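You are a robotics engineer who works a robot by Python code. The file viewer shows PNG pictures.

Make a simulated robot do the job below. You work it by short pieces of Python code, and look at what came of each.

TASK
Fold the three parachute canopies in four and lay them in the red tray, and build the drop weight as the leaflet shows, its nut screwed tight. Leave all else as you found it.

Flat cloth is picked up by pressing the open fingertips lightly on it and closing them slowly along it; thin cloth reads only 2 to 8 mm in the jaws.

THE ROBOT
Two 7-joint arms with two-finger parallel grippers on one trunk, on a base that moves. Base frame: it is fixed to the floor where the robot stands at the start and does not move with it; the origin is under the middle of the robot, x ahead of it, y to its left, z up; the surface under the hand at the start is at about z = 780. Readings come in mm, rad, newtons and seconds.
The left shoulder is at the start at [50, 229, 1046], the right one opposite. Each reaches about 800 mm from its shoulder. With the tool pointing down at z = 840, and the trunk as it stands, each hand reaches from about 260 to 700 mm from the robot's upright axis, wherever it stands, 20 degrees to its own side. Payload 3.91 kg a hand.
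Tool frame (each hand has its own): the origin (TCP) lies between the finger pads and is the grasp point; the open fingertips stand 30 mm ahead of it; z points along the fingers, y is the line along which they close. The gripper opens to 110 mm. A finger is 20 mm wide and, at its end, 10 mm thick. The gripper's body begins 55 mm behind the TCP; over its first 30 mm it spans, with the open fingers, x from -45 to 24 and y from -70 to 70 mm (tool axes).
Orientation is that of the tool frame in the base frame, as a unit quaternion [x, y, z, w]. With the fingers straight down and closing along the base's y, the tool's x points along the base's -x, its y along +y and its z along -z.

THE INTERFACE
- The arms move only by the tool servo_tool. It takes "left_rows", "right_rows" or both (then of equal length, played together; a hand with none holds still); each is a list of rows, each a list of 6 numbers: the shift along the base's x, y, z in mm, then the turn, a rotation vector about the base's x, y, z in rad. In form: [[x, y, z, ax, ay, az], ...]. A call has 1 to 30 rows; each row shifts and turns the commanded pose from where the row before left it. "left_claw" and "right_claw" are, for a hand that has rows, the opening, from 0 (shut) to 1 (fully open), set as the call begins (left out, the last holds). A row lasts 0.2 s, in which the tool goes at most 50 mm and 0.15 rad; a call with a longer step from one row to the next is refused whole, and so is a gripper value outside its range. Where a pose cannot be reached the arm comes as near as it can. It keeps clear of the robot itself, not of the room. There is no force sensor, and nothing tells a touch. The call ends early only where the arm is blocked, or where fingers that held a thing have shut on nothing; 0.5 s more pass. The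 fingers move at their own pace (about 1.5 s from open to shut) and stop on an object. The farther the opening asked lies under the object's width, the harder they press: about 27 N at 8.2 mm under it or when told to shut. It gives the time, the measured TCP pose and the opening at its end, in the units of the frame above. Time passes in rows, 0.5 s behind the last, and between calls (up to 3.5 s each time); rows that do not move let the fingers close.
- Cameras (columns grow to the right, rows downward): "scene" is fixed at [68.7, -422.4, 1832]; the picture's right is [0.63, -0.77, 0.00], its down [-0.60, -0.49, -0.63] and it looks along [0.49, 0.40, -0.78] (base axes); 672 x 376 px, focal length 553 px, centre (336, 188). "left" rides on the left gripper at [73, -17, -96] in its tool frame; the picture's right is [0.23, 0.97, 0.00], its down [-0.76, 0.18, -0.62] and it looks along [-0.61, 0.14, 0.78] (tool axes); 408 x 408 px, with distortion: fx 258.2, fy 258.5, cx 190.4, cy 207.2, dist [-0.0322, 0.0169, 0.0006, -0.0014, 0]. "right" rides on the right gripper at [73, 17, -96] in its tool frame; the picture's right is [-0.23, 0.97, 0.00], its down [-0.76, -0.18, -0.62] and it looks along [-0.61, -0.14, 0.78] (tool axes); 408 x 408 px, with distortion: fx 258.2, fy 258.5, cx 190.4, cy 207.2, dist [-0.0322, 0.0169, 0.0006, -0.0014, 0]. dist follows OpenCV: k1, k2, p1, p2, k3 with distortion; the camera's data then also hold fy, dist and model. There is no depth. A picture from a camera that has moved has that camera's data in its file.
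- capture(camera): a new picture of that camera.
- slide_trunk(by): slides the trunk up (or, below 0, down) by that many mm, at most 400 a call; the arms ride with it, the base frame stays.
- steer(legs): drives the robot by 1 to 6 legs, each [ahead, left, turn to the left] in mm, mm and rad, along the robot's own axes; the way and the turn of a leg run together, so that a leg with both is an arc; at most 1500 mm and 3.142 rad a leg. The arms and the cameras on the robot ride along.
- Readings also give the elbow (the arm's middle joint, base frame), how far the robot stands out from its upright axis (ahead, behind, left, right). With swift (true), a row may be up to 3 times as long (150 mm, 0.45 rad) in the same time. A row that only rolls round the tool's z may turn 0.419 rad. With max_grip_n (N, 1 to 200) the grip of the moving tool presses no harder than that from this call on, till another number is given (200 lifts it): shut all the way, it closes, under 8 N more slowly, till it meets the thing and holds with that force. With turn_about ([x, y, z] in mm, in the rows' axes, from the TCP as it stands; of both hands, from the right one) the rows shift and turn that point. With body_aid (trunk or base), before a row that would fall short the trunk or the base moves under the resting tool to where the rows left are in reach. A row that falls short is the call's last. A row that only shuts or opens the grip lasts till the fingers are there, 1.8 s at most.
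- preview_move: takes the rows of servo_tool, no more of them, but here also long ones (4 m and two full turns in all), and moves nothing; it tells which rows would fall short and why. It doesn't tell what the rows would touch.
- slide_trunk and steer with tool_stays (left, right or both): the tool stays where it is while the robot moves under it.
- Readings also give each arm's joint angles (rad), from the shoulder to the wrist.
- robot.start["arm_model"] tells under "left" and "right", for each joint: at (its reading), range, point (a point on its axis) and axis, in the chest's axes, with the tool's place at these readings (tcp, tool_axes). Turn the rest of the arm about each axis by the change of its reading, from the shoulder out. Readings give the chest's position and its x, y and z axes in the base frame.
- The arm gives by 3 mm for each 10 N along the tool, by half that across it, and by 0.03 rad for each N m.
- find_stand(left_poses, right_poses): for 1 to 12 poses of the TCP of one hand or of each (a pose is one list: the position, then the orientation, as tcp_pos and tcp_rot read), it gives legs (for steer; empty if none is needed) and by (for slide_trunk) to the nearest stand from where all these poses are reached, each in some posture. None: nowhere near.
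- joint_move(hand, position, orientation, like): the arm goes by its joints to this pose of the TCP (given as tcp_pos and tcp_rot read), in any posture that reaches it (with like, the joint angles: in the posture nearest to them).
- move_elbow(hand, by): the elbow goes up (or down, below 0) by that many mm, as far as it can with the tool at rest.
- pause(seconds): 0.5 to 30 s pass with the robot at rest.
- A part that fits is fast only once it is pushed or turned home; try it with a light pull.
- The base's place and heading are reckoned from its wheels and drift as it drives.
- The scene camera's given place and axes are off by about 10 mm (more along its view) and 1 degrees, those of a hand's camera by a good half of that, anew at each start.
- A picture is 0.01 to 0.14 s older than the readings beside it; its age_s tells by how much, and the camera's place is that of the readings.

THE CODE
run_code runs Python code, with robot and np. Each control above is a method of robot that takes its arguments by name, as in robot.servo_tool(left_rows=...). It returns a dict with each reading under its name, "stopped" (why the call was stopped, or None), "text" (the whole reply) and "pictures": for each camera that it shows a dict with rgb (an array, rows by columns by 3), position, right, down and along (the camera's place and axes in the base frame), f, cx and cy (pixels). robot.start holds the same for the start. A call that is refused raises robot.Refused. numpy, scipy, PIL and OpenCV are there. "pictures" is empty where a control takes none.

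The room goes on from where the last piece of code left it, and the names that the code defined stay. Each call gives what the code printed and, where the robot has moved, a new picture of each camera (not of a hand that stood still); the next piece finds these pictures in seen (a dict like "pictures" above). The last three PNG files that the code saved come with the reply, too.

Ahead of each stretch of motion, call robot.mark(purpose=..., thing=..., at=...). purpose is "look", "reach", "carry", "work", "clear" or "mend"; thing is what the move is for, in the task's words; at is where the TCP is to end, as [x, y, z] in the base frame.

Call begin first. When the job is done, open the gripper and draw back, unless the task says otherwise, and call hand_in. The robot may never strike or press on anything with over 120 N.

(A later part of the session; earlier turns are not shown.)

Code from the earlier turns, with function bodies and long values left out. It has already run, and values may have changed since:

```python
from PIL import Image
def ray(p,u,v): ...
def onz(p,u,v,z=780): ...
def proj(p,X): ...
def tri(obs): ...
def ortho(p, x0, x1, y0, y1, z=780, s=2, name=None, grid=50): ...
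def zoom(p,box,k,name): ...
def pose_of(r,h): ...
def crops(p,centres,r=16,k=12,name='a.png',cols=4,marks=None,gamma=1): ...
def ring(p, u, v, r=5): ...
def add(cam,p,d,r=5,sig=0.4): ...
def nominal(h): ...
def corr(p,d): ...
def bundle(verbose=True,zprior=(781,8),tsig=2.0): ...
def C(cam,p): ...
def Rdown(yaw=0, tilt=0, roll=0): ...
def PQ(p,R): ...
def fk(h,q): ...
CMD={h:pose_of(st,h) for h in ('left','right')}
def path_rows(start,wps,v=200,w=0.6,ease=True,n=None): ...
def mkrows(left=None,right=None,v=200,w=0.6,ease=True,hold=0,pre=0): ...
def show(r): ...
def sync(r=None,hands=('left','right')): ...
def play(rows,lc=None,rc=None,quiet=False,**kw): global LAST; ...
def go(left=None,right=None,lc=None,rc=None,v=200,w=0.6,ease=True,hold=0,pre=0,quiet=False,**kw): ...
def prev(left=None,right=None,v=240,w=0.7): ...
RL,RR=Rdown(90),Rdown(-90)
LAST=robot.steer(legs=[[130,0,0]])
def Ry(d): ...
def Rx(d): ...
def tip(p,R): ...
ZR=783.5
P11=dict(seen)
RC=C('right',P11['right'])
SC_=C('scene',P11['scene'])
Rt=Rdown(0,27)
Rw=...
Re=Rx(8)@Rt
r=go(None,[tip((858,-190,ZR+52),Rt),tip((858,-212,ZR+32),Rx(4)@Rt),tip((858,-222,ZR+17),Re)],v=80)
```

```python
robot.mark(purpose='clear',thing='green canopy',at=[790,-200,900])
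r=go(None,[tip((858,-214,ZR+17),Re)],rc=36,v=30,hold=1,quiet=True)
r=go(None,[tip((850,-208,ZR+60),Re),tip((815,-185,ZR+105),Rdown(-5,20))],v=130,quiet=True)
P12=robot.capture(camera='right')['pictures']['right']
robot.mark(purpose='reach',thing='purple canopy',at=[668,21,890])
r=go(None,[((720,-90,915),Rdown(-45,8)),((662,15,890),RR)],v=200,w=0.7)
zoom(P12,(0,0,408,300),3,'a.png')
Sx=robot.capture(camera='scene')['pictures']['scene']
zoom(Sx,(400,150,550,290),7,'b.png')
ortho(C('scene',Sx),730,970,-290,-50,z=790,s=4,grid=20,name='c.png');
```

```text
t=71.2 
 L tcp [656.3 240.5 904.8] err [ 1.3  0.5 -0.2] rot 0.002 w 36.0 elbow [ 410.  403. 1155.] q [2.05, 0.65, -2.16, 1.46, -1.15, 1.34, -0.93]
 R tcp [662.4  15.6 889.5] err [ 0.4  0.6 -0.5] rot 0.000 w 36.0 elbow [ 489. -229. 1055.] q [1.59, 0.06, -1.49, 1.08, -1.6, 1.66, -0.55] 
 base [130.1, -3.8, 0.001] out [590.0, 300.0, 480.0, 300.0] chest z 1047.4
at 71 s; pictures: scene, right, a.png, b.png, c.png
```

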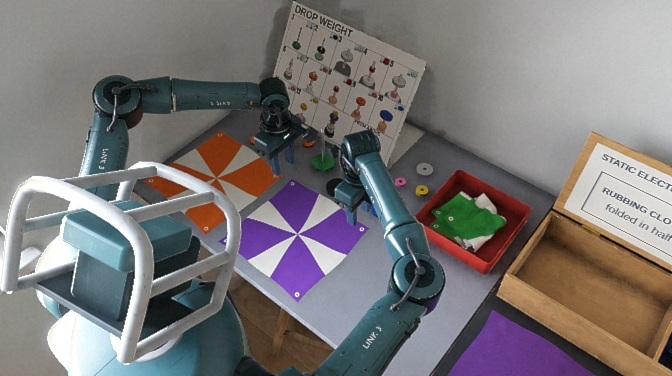

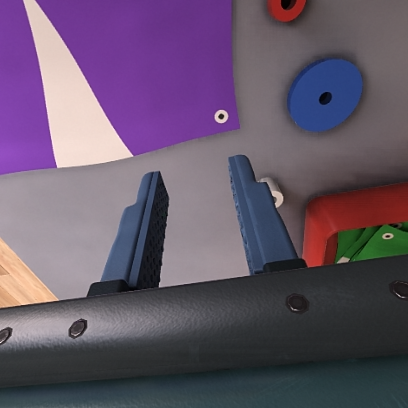

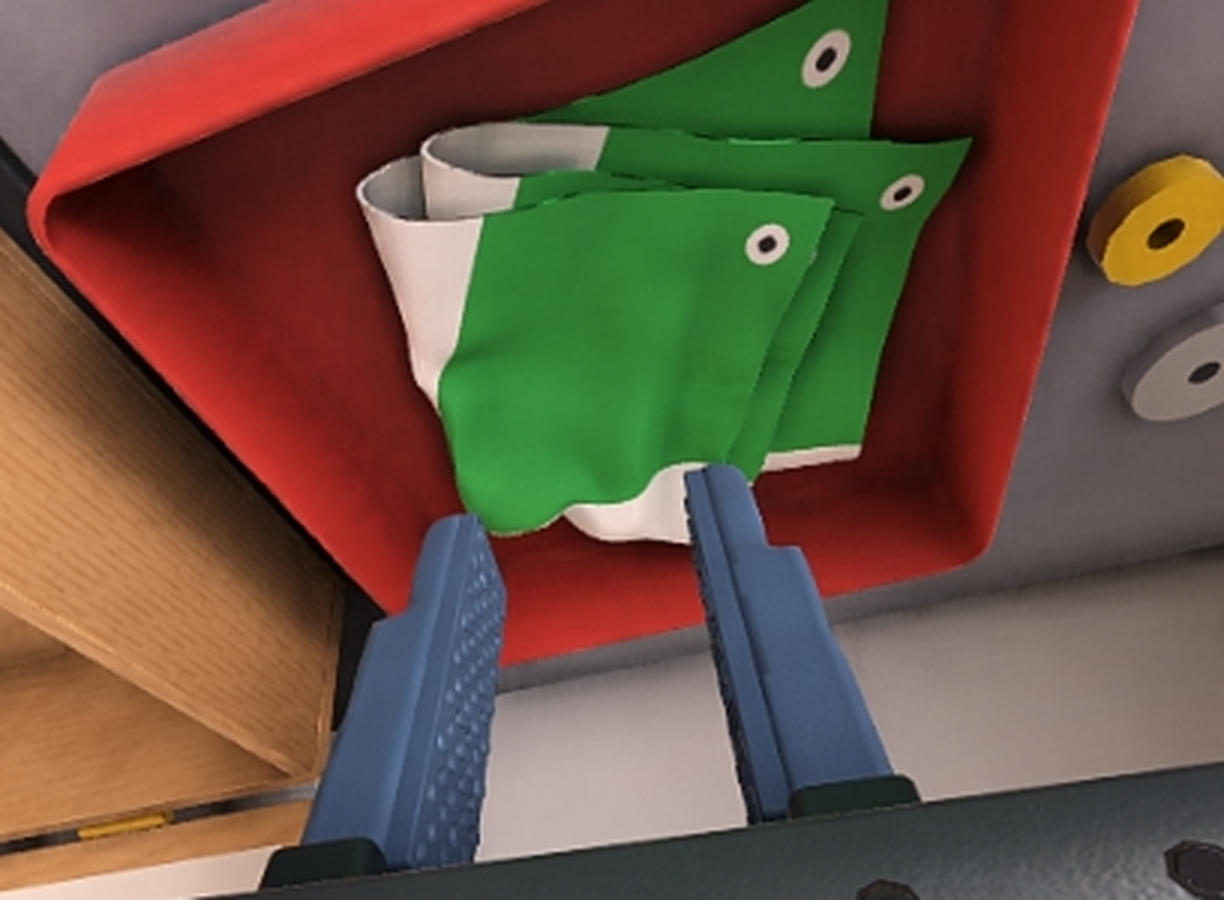

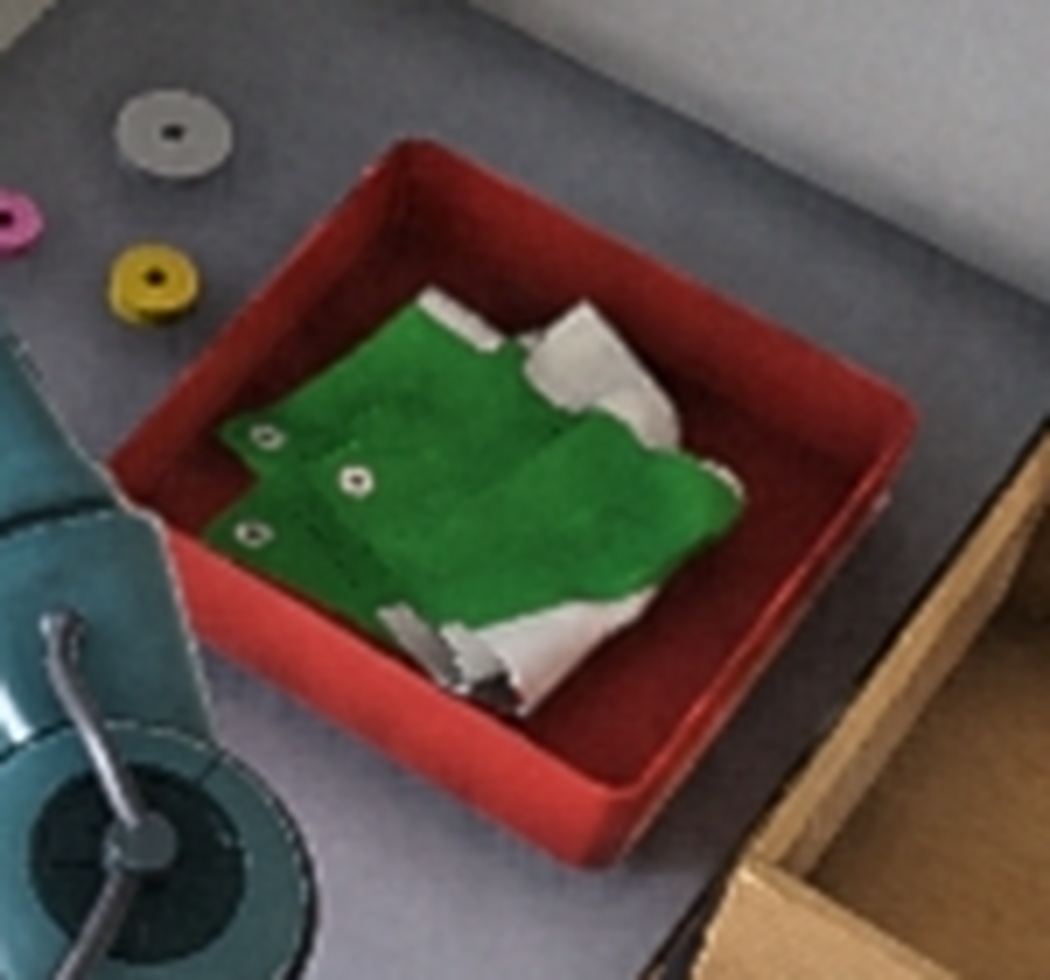

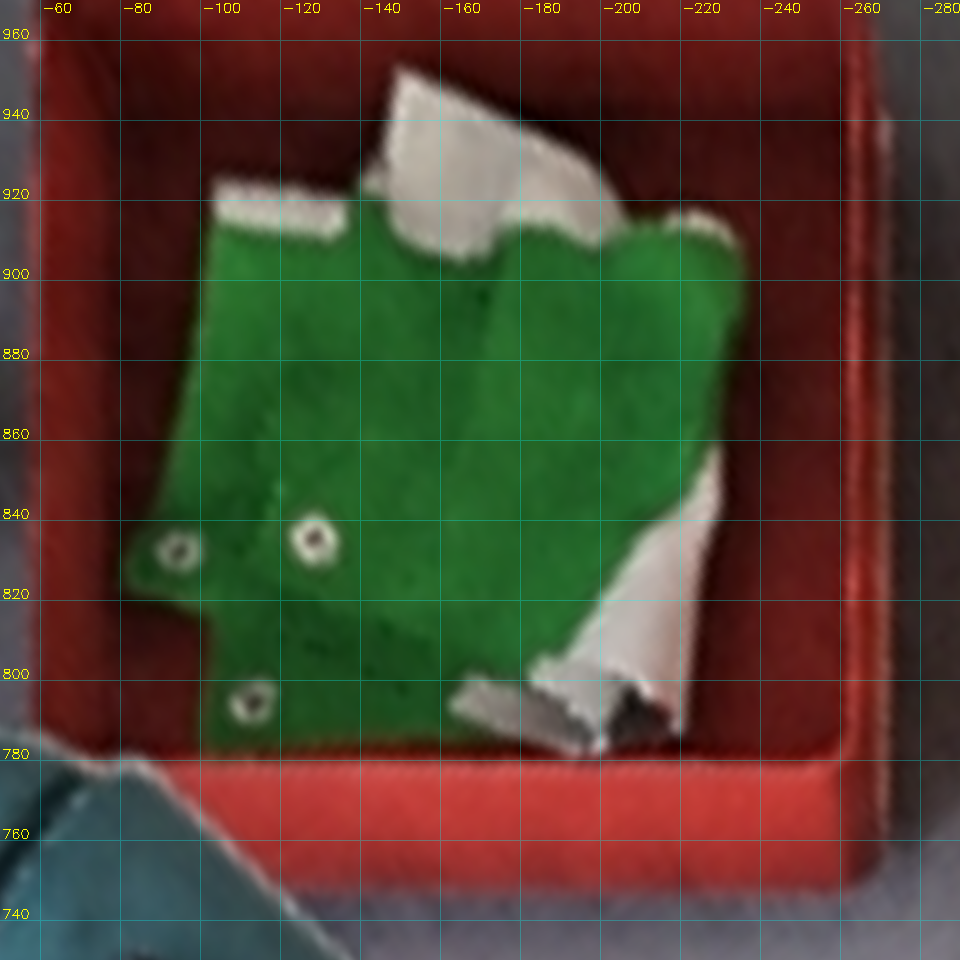

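```python
RC=C('right',P12);SC_=C('scene',Sx)
for n,(a,b) in dict(L1=((275,19.5),(436,226)),L2=((300.5,64),(437.5,212)),L4=((255.5,81),(450.5,218.5))).items():
    print(n,tri([(RC,*ring(P12,*a,11)),(SC_,*ring(Sx,*b,3))]))
for n,(a,b) in dict(L12far=((286,151),(460.5,191)),outer_near=((119.5,63),(474.5,251.5)),L2c=((323.5,46),(430.7,211))).items(): print(n,tri([(RC,*a),(SC_,*b)]))
A=ortho(RC,740,970,-280,-60,z=786,s=3.5,grid=20);B=ortho(RC,740,970,-280,-60,z=798,s=3.5,grid=20)
Image.fromarray(np.hstack([A,B])).save('a.png')
```

```text
L1 (array([ 798.3, -112.7,  783.3]), [array([ 4.1, -2.7]), array([1.1, 0.4])])
L2 (array([854.8, -86.8, 758. ]), [array([2.1, 0.2]), array([0.4, 0.5])])
L4 (array([ 812.3, -137.7,  822.4]), [array([ 0.1, -1.1]), array([ 0.2, -0.2])])
L12far (array([ 909.4, -110.7,  805.2]), [array([2.4, 0.2]), array([0.6, 0.6])])
outer_near (array([ 784.4, -222.3,  797.5]), [array([-0.1, -1.9]), array([ 0.4, -0.3])])
L2c (array([837.6, -74.6, 770.5]), [array([1. , 0.8]), array([0.1, 0.4])])
at 71 s; pictures: a.png
```

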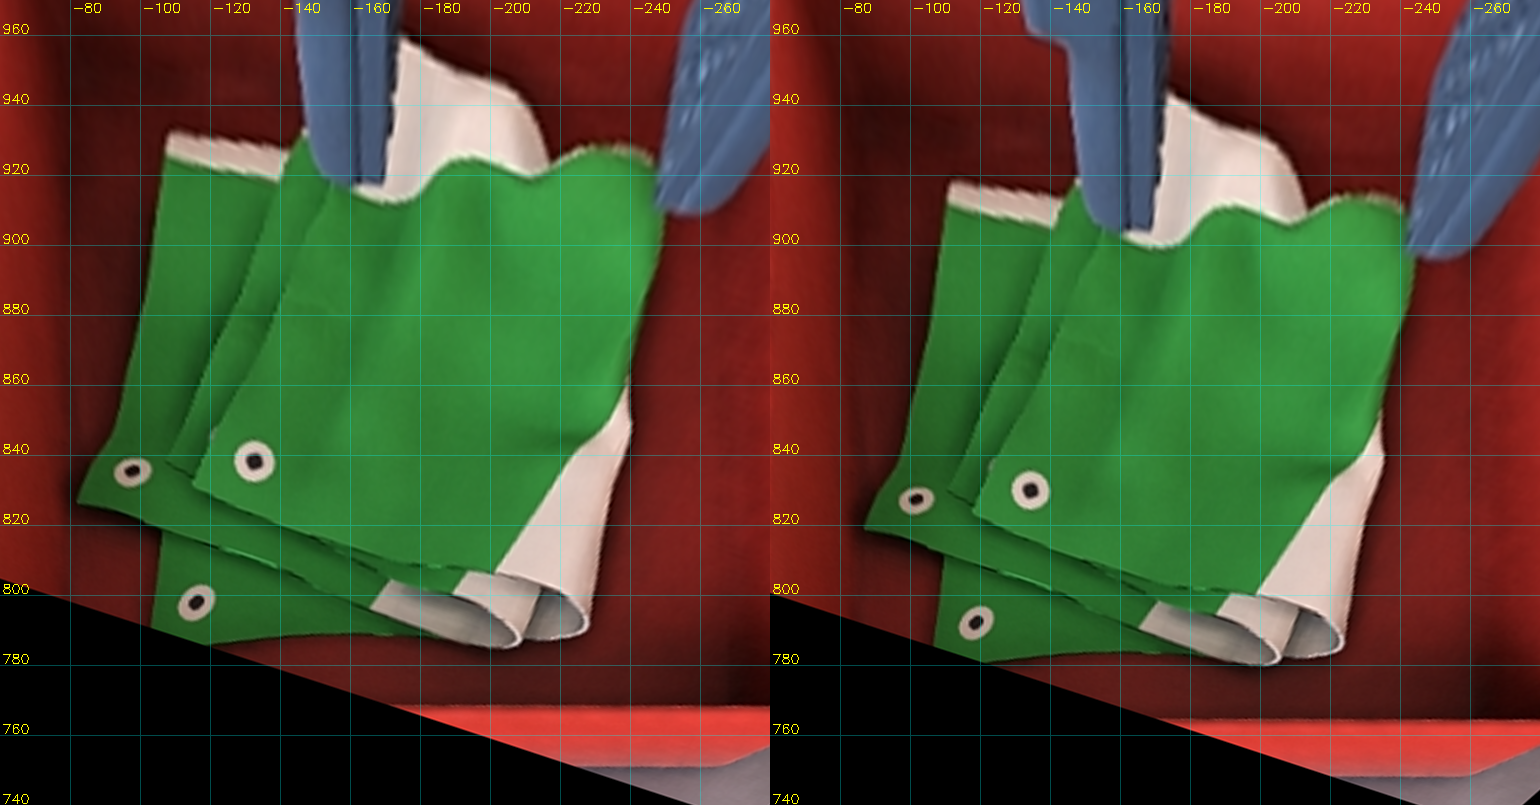

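```python
P13=dict(right=seen['right'],left=robot.capture(camera='left')['pictures']['left'])
LC=C('left',P13['left']);RC=C('right',P13['right'])
A=ortho(LC,420,760,160,300,z=784.5,s=3.5,grid=20);B=ortho(RC,420,760,-40,100,z=783.5,s=3.5,grid=20)
Image.fromarray(np.hstack([A,B])).save('a.png')
print(onz(LC,*ring(P13['left'],163,111,9),784.5),onz(LC,*ring(P13['left'],388,167,9),784.5),onz(RC,*ring(P13['right'],221,116,9),783.5))
```

```text
[683.6 246.6 784.5] [461.1 250.1 784.5] [683.8  19.5 783.5]
at 71 s; pictures: a.png
```

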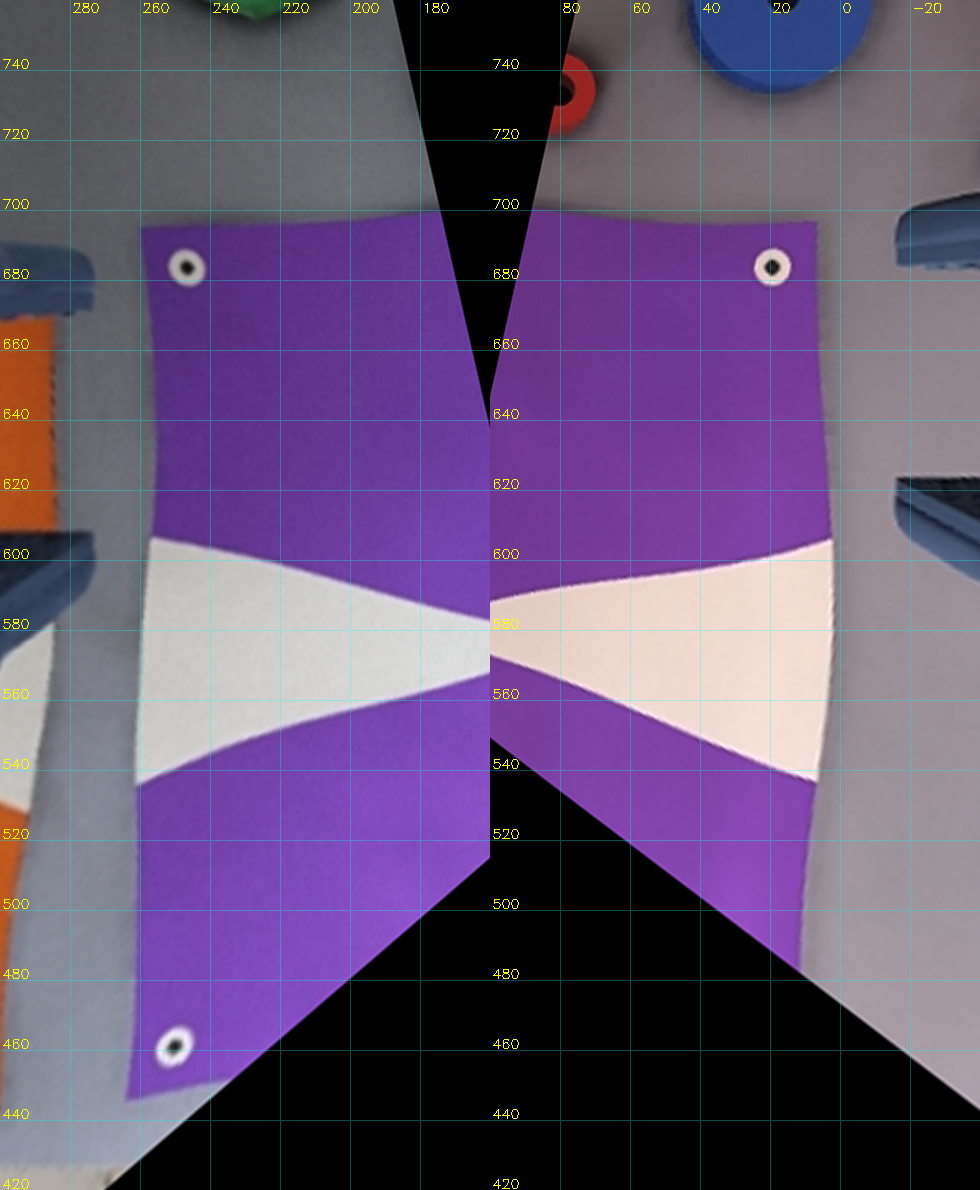

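```python
def meas(h): return pose_of(LAST,h)[0]
def touch(T,press=1.7,v=120,**kw):
    # T: hand -> (xy, expected contact z of TCP, R); comes down, reads where each hand stops
    W={h:[((xy[0],xy[1],z+35),R),((xy[0],xy[1],z+5),R)] if CMD[h][0][2]>z+40 else [((xy[0],xy[1],z+5),R)] for h,(xy,z,R) in T.items()}
    go(W.get('left'),W.get('right'),v=v,quiet=True,**kw)
    zc={h:z-2 for h,(xy,z,R) in T.items()}
    for it in range(4):
        W={h:[((xy[0],xy[1],zc[h]),R)] for h,(xy,z,R) in T.items()}
        go(W.get('left'),W.get('right'),v=25,hold=1,quiet=True)
        e={h:meas(h)[2]-zc[h] for h in T}
        print('touch',{h:(round(zc[h],1),round(e[h],1)) for h in T})
        if all(x>0.8 for x in e.values()): break
        for h in T: zc[h]=zc[h]-2 if e[h]<=0.8 else meas(h)[2]-press
    return {h:meas(h)[2] for h in T}
def pinch(Z,w0,shift,press=1.7):
    # closes slowly; shift: hand -> unit vector along which the TCP follows half of the closing
    p0={h:CMD[h][0].copy() for h in Z}
    n=int(np.ceil((w0-14)/11)); ws=list(np.linspace(w0,14,n+1)[1:])+[0]
    for w_ in ws:
        d=(w0-max(w_,4))/2
        W={h:[((p0[h][0]+shift[h][0]*d,p0[h][1]+shift[h][1]*d,Z[h]-(press if w_ else 0.8)),None)] for h in Z}
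        r=go(W.get('left'),W.get('right'),lc=w_ if 'left' in Z else None,rc=w_ if 'right' in Z else None,v=30,hold=0 if w_ else 2,quiet=bool(w_))
    return r
robot.mark(purpose='reach',thing='purple canopy',at=[673,23,812])
Z=touch(dict(left=((672,243),814.5,RL),right=((673.5,23),814,RR)))
r=pinch(Z,36,dict(left=(-1,0),right=(-1,0)))
```

```text
touch {'left': (812.5, np.float64(3.2)), 'right': (812, np.float64(1.1))}
t=75.5 
 L tcp [656.3 243.2 815.8] err [0.3 0.2 0.9] rot 0.009 w 2.4 elbow [ 425.  403. 1114.] q [1.88, 0.65, -2.2, 1.46, -1.26, 1.18, -0.89]
 R tcp [658.3  23.7 813.3] err [0.8 0.7 1. ] rot 0.005 w 2.7 elbow [ 487. -224. 1016.] q [1.47, 0.05, -1.55, 1.08, -1.66, 1.53, -0.54] 
 base [130.1, -3.8, 0.003] out [580.0, 300.0, 480.0, 300.0] chest z 1047.2
at 76 s; pictures: scene, right, left
```

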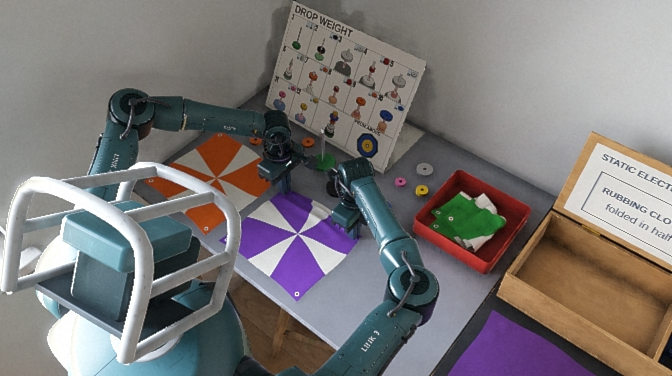

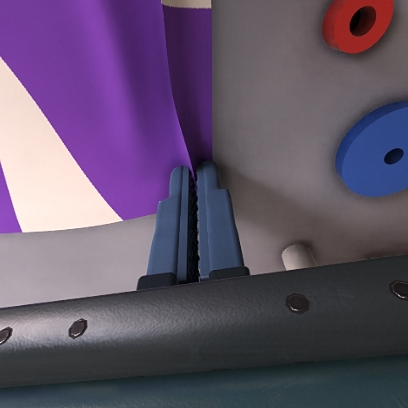

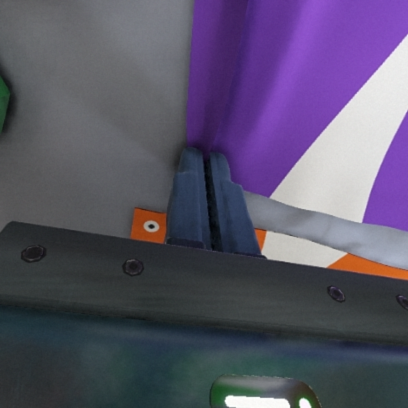

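```python
ZL,ZR=785.7,783.2
robot.mark(purpose='work',thing='purple canopy',at=[487,27,826])
arc=[(649,22),(631,48),(604,67),(571,74),(545,68)]
Lw=[tip((x-1,243+4*(655-x)/168,ZL+h),RL) for x,h in arc]; Rw=[tip((x+1,23+4*(655-x)/168,ZR+h),RR) for x,h in arc]
r=go(Lw,Rw,v=100)
P14=dict(left=robot.capture(camera='left')['pictures']['left'],right=robot.capture(camera='right')['pictures']['right'])
LC=C('left',P14['left']);RC=C('right',P14['right'])
A=ortho(LC,420,620,160,300,z=ZL,s=4,grid=20);B=ortho(RC,420,620,-40,100,z=ZR,s=4,grid=20)
Image.fromarray(np.hstack([A,B])).save('a.png')
```

```text
t=77.7 
 L tcp [544.4 245.7 884.3] err [0.4 0.1 0.6] rot 0.008 w 2.4 elbow [ 351.  467. 1140.] q [2.12, 0.93, -2.15, 1.98, -1.33, 1.33, -0.64]
 R tcp [546.6  25.8 881.4] err [0.6 0.2 0.2] rot 0.002 w 2.7 elbow [ 486. -268. 1045.] q [1.57, 0.19, -1.48, 1.62, -1.57, 1.66, -0.14] 
 base [130.1, -3.9, 0.001] out [470.0, 300.0, 540.0, 320.0] chest z 1045.6
at 78 s; pictures: scene, right, left, a.png
```

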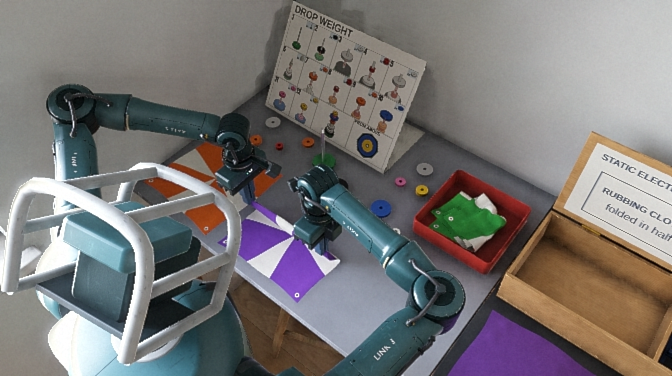

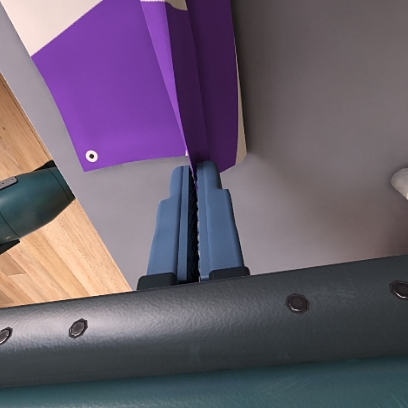

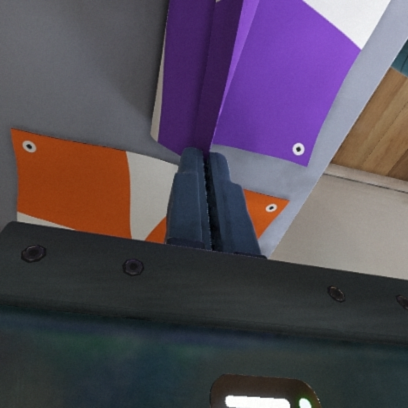

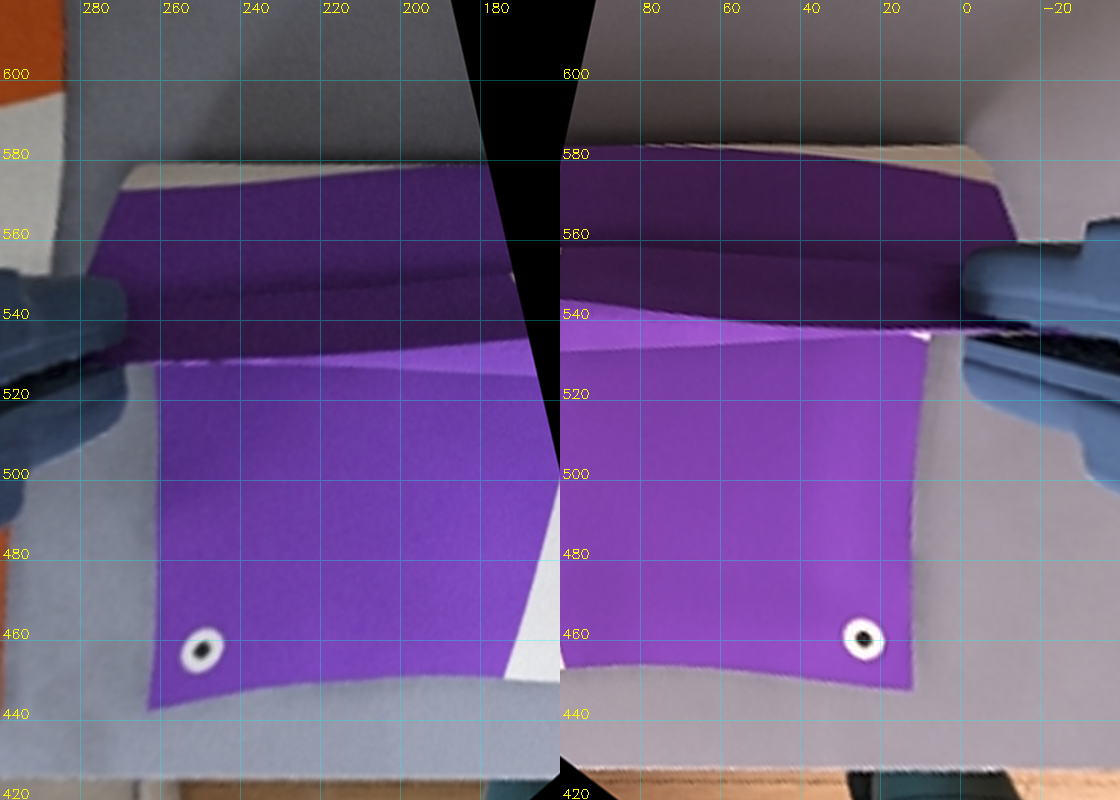

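```python
robot.mark(purpose='work',thing='purple canopy',at=[488,28,826])
LAST=robot.move_elbow(hand='left',by=70); show(LAST); sync(hands=('left',))
Lw=[tip((x-2,247,ZL+h),RL) for x,h in [(515,50),(494,26),(485,12)]]; Rw=[tip((x+3,28,ZR+h),RR) for x,h in [(515,50),(494,26),(485,12)]]
r=go(Lw,Rw,v=80)
RLb,RRb=Ry(-10)@RL,Ry(-10)@RR
r=go([tip((481,247,ZL+22),RLb)],[tip((486,28,ZR+22),RRb)],lc=76,rc=76,v=30,w=0.25,hold=1)
```

```text
t=78.9 
 L tcp [544.8 245.4 883.3] err [ 0.8 -0.2 -0.4] rot 0.005 w 2.4 elbow [ 348.  431. 1207.] q [2.4, 0.74, -2.54, 1.98, -1.12, 1.08, -0.75]
 R tcp [546.9  25.5 881. ] err [ 0.9 -0.1 -0.2] rot 0.003 w 2.7 elbow [ 486. -268. 1045.] q [1.56, 0.19, -1.48, 1.62, -1.57, 1.66, -0.14] 
 base [130.1, -3.9, 0.003] out [470.0, 300.0, 500.0, 320.0] chest z 1045.3
t=80.8 
 L tcp [483.4 247.3 828.2] err [0.4 0.3 0.5] rot 0.004 w 2.4 elbow [ 333.  486. 1123.] q [2.1, 1.03, -2.29, 2.22, -1.51, 1.21, -0.49]
 R tcp [488.4  28.8 824.6] err [ 0.4  0.8 -0.6] rot 0.005 w 2.7 elbow [ 484. -272. 1015.] q [1.47, 0.2, -1.57, 1.83, -1.68, 1.57, 0.05] 
 base [130.2, -3.8, 0.003] out [420.0, 300.0, 560.0, 320.0] chest z 1047.2
t=82.2 
 L tcp [486.4 247.2 838.2] err [0.2 0.2 1. ] rot 0.005 w 76.2 elbow [ 348.  479. 1110.] q [1.98, 1.0, -2.13, 2.08, -1.33, 1.38, -0.6]
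 R tcp [492.6  28.7 834.3] err [ 1.4  0.7 -0.4] rot 0.003 w 76.3 elbow [ 484. -268. 1011.] q [1.45, 0.19, -1.52, 1.69, -1.51, 1.63, -0.06] 
 base [130.1, -3.8, 0.003] out [440.0, 300.0, 550.0, 320.0] chest z 1047.1
at 82 s; pictures: scene, right, left
```

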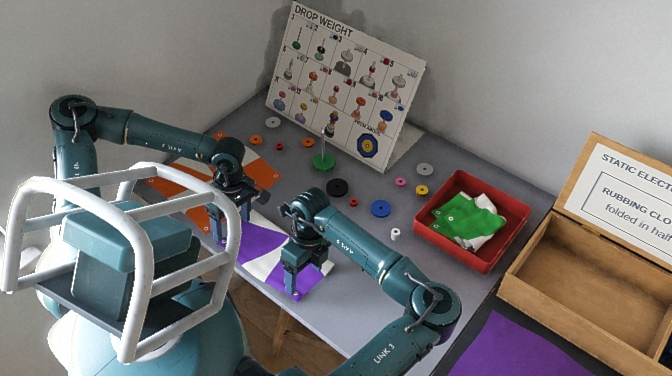

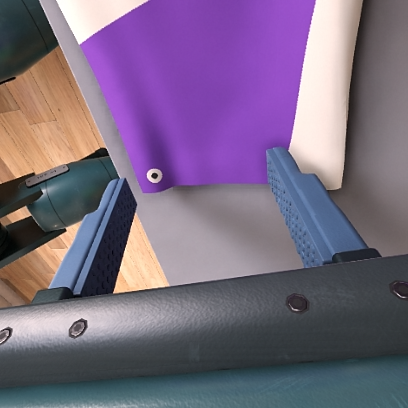

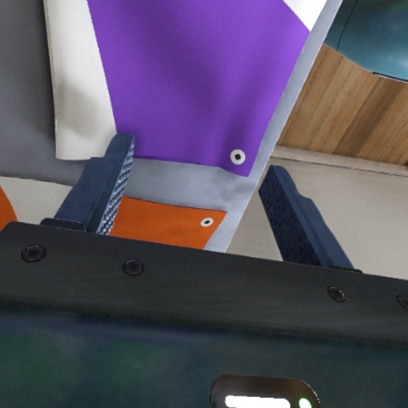

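```python
robot.mark(purpose='clear',thing='purple canopy',at=[600,290,890])
r=go([((500,247,870),RL),((600,285,890),RL)],[((505,28,875),RR),((560,0,895),Rdown(-70,3))],lc=100,rc=30,v=170,w=0.7)
P15=dict(right=robot.capture(camera='right')['pictures']['right'],left=robot.capture(camera='left')['pictures']['left'])
robot.mark(purpose='mend',thing='green canopy',at=[848,-150,820])
Rm=Rdown(0,26)
r=go(None,[((700,-100,915),Rdown(-30,15)),tip((855,-150,ZR+85),Rm)],v=220,w=0.7,quiet=True)
Z=touch(dict(right=((848.8,-150),816.5,Rm)),v=90)
print(Z)
```

```text
t=83.9 
 L tcp [600.2 286.  890.4] err [0.2 1.  0.4] rot 0.004 w 100.1 elbow [ 363.  464. 1124.] q [2.02, 0.92, -2.06, 1.72, -1.33, 1.41, -0.86]
 R tcp [561.2   1.  894.5] err [ 1.2  1.  -0.5] rot 0.002 w 29.9 elbow [ 484. -280. 1056.] q [1.6, 0.23, -1.48, 1.61, -1.56, 1.71, -0.53] 
 base [130.1, -3.8, 0.003] out [540.0, 300.0, 540.0, 340.0] chest z 1045.5
touch {'right': (814.5, np.float64(5.1))}
{'right': np.float64(819.6)}
at 89 s; pictures: scene, right, left
```

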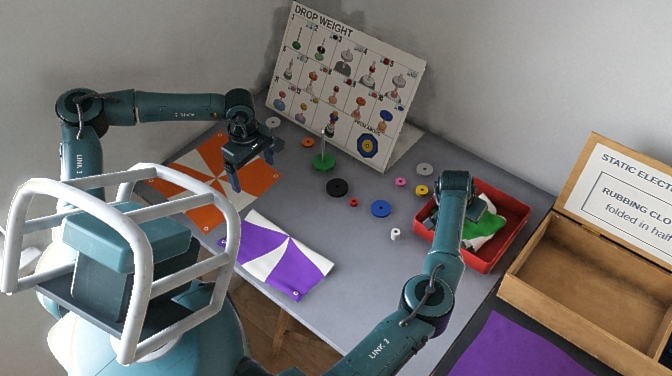

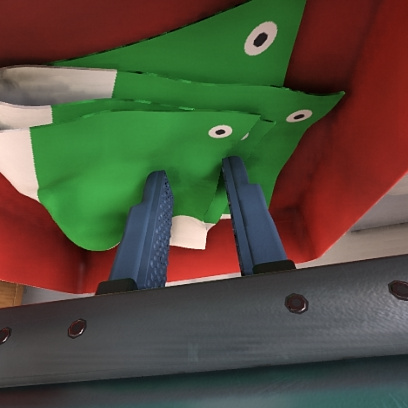

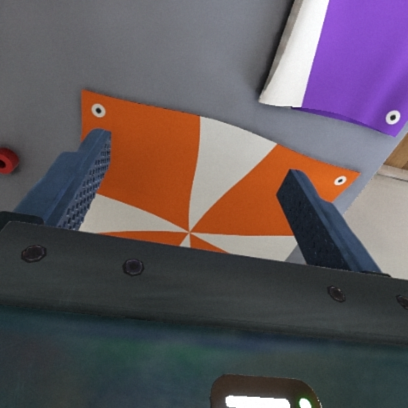

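```python
r=go(None,[((848,-150,822.6),Rm),((830,-143,822.6),Rm)],v=30)
def eye(p,cam,pts,z=788): 
    c=C(cam,p); return [onz(c,*ring(p,u,v,r),z) for u,v,r in pts]
print(eye(seen['right'],'right',[(260,39,20),(299,115,16),(220,131,15)],790))
p=robot.capture(camera='right')['pictures']['right']
A=ortho(C('right',seen['right']),750,950,-260,-60,z=790,s=4,grid=20);B=ortho(C('right',p),750,950,-260,-60,z=790,s=4,grid=20)
Image.fromarray(np.hstack([A,B])).save('a.png')
```

```text
t=90.4 
 L tcp [600.2 285.8 891.1] err [0.2 0.8 1.1] rot 0.005 w 100.1 elbow [ 362.  464. 1124.] q [2.02, 0.92, -2.06, 1.72, -1.33, 1.41, -0.86]
 R tcp [ 830.9 -143.1  822.3] err [ 0.9 -0.1 -0.3] rot 0.003 w 29.9 elbow [ 483. -283. 1020.] q [1.49, 0.24, -1.6, 0.79, -1.86, 1.1, -2.51] 
 base [130.1, -3.8, 0.003] out [720.0, 300.0, 540.0, 350.0] chest z 1045.6
[array([ 795.3, -116.5,  790. ]), array([833.6, -98.4, 790. ]), array([ 833.1, -133. ,  790. ])]
at 90 s; pictures: scene, right, a.png
```

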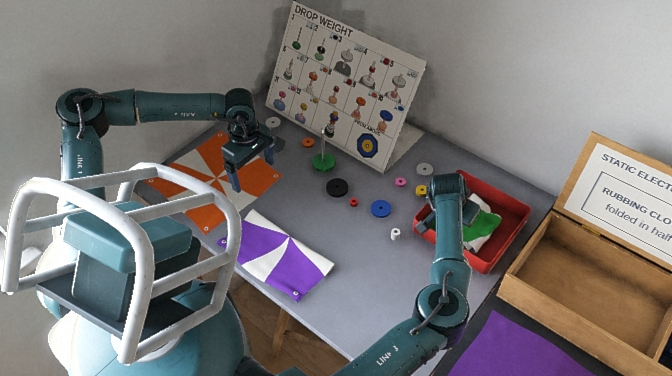

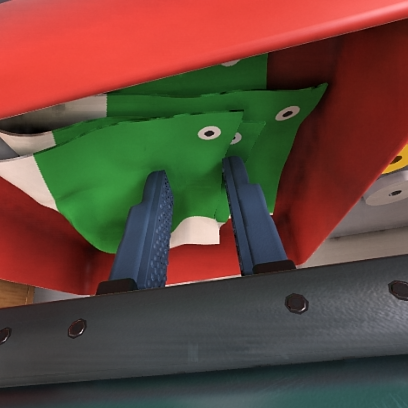

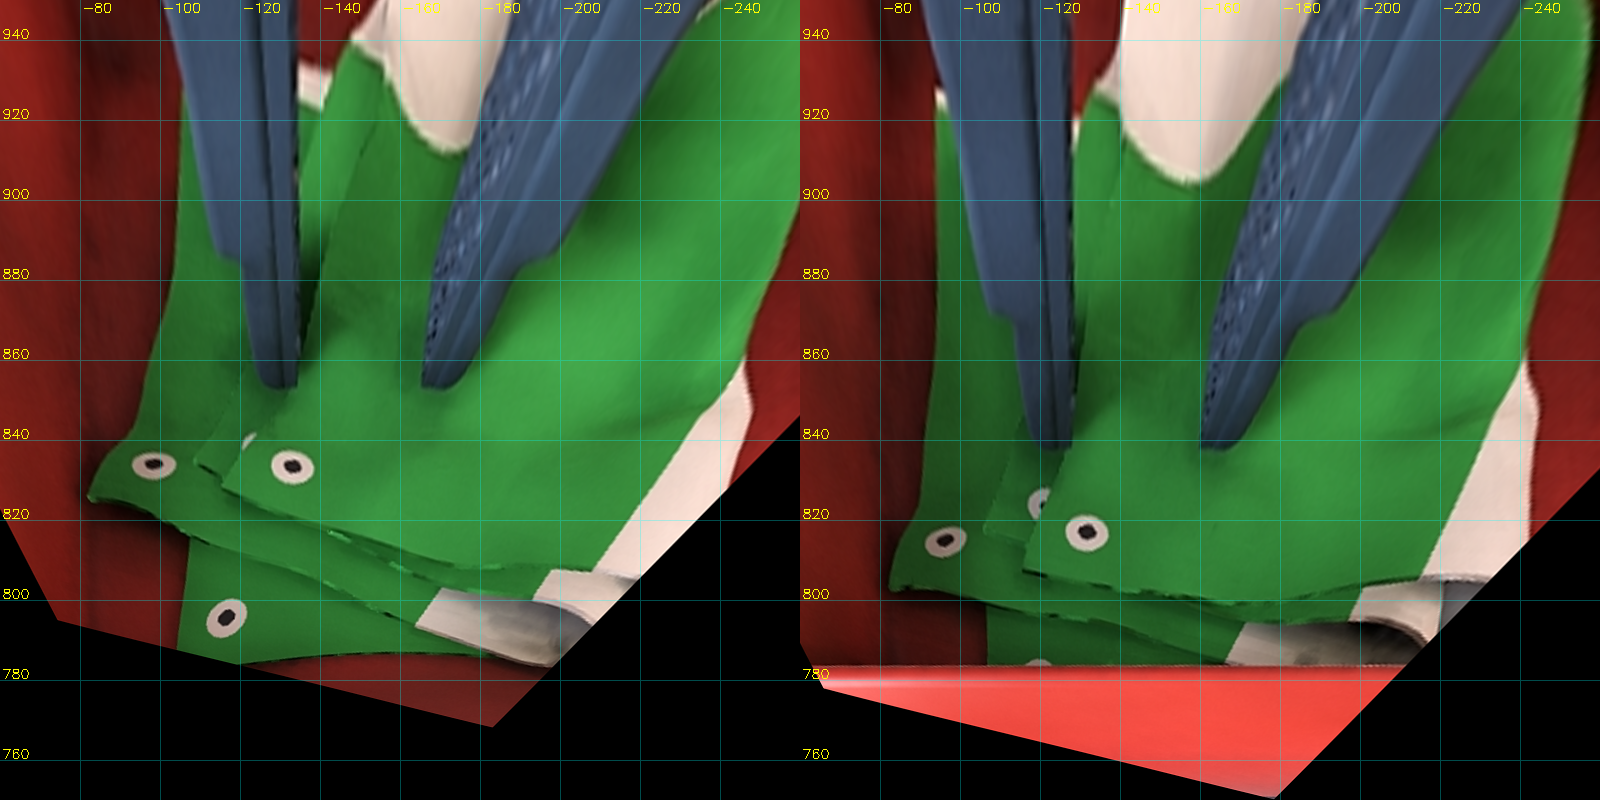

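```python
robot.mark(purpose='mend',thing='green canopy',at=[865,-125,850])
r=go(None,[((832,-157,822.2),Rm)],v=35,quiet=True)
Rm2=Rdown(0,33)
r=go(None,[((834,-155,845),Rm),tip((880,-124,ZR+40),Rm2)],rc=34,v=70,w=0.3)
p=robot.capture(camera='right')['pictures']['right'];P16=p
A=ortho(C('right',p),770,960,-230,-60,z=788,s=4.5,grid=20);B=ortho(C('right',p),770,960,-230,-60,z=797,s=4.5,grid=20)
Image.fromarray(np.hstack([A,B])).save('a.png');zoom(p,(70,0,408,280),4,'b.png')
```

```text
t=93.1 
 L tcp [600.2 285.6 891.1] err [0.2 0.6 1.1] rot 0.005 w 100.1 elbow [ 362.  464. 1124.] q [2.02, 0.92, -2.06, 1.72, -1.33, 1.41, -0.86]
 R tcp [ 864.1 -123.9  847.5] err [ 0.4  0.1 -0.9] rot 0.003 w 34.2 elbow [ 488. -248. 1027.] q [1.51, 0.13, -1.59, 0.62, -1.89, 1.01, -2.55] 
 base [130.1, -3.9, 0.001] out [760.0, 300.0, 540.0, 310.0] chest z 1045.6
at 93 s; pictures: scene, right, a.png, b.png
```

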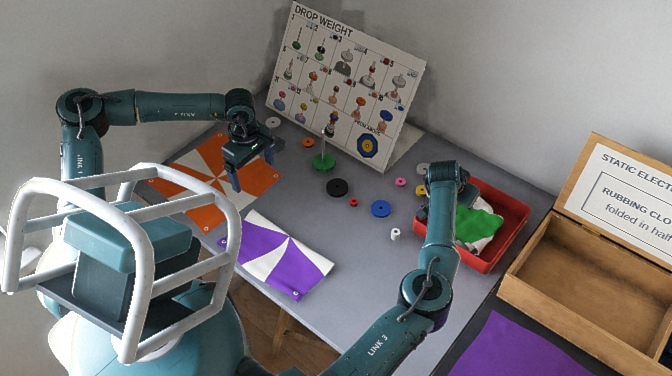

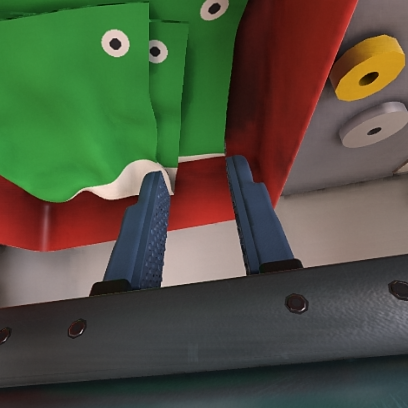

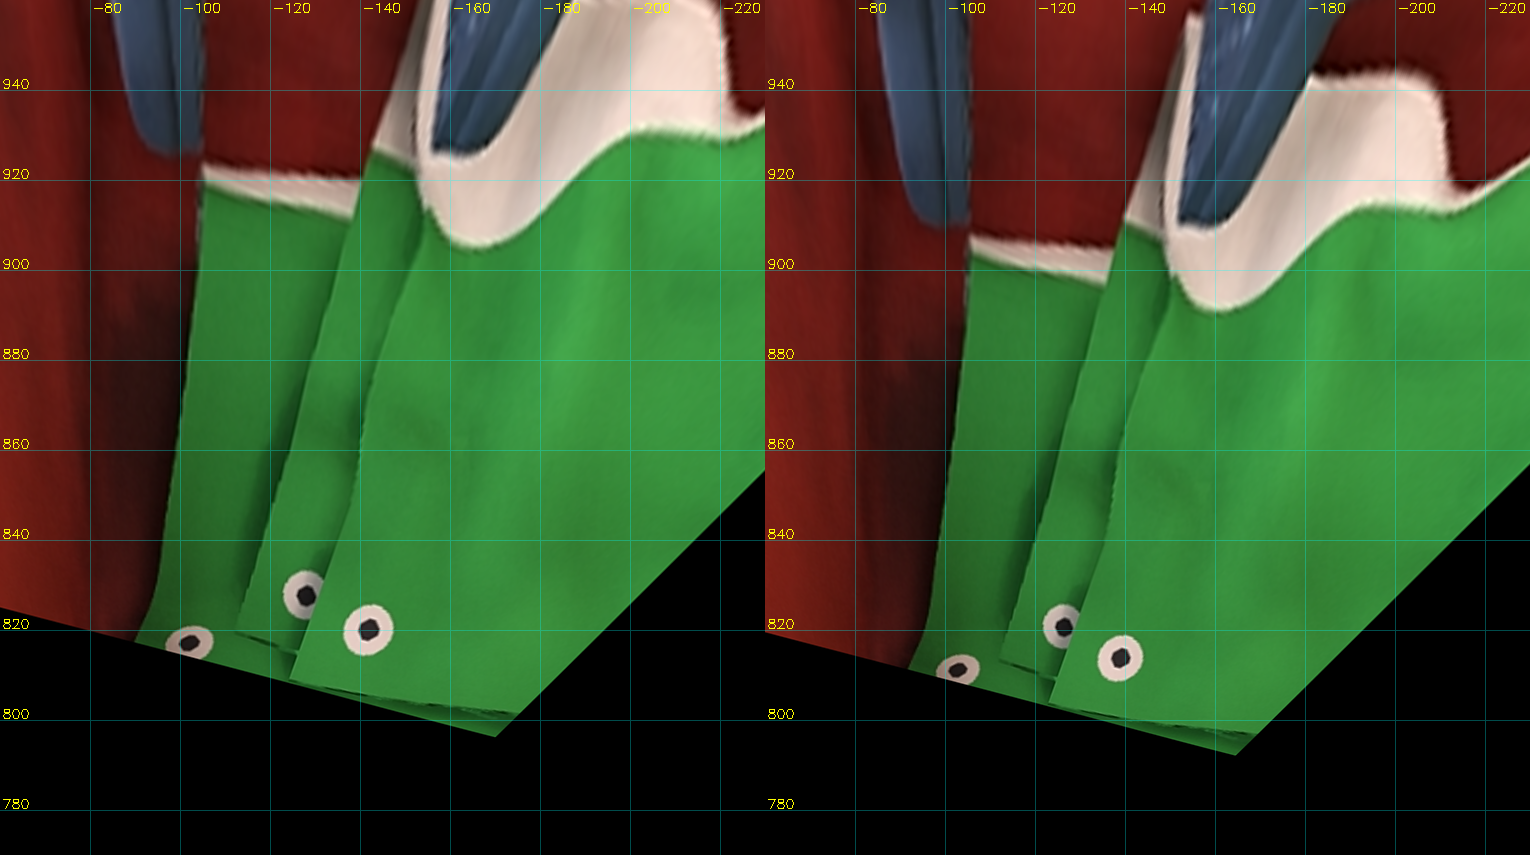

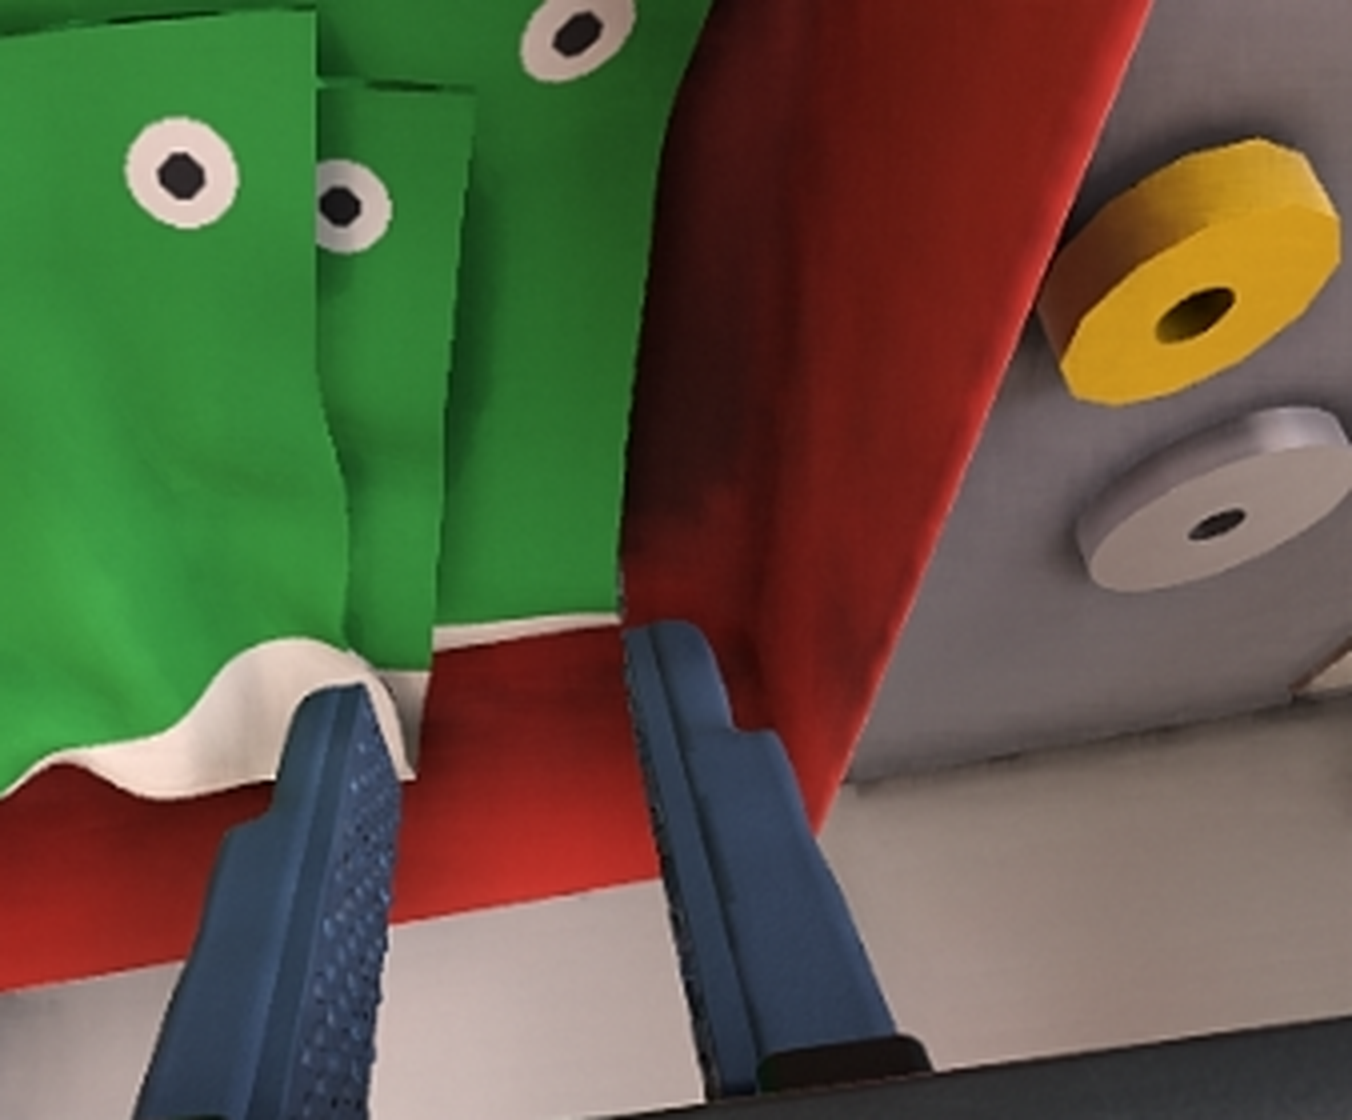

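```python
Rm2=Rdown(-3,35)
xy=tip((889,-116,0),Rm2)[0][:2]
r=prev(None,[((xy[0],xy[1],816),Rm2),tip((885,-135,ZR+60),Rm2),tip((850,-170,ZR+160),Rm2),tip((800,-170,ZR+280),Rdown(0,30))])
Z=touch(dict(right=(xy,818.5,Rm2)),v=60,rc=28)
zoom(robot.capture(camera='right')['pictures']['right'],(70,0,408,280),4,'b.png')
```

```text
every row is in reach
touch {'right': (816.5, np.float64(1.5))}
at 95 s; pictures: scene, right, b.png
```

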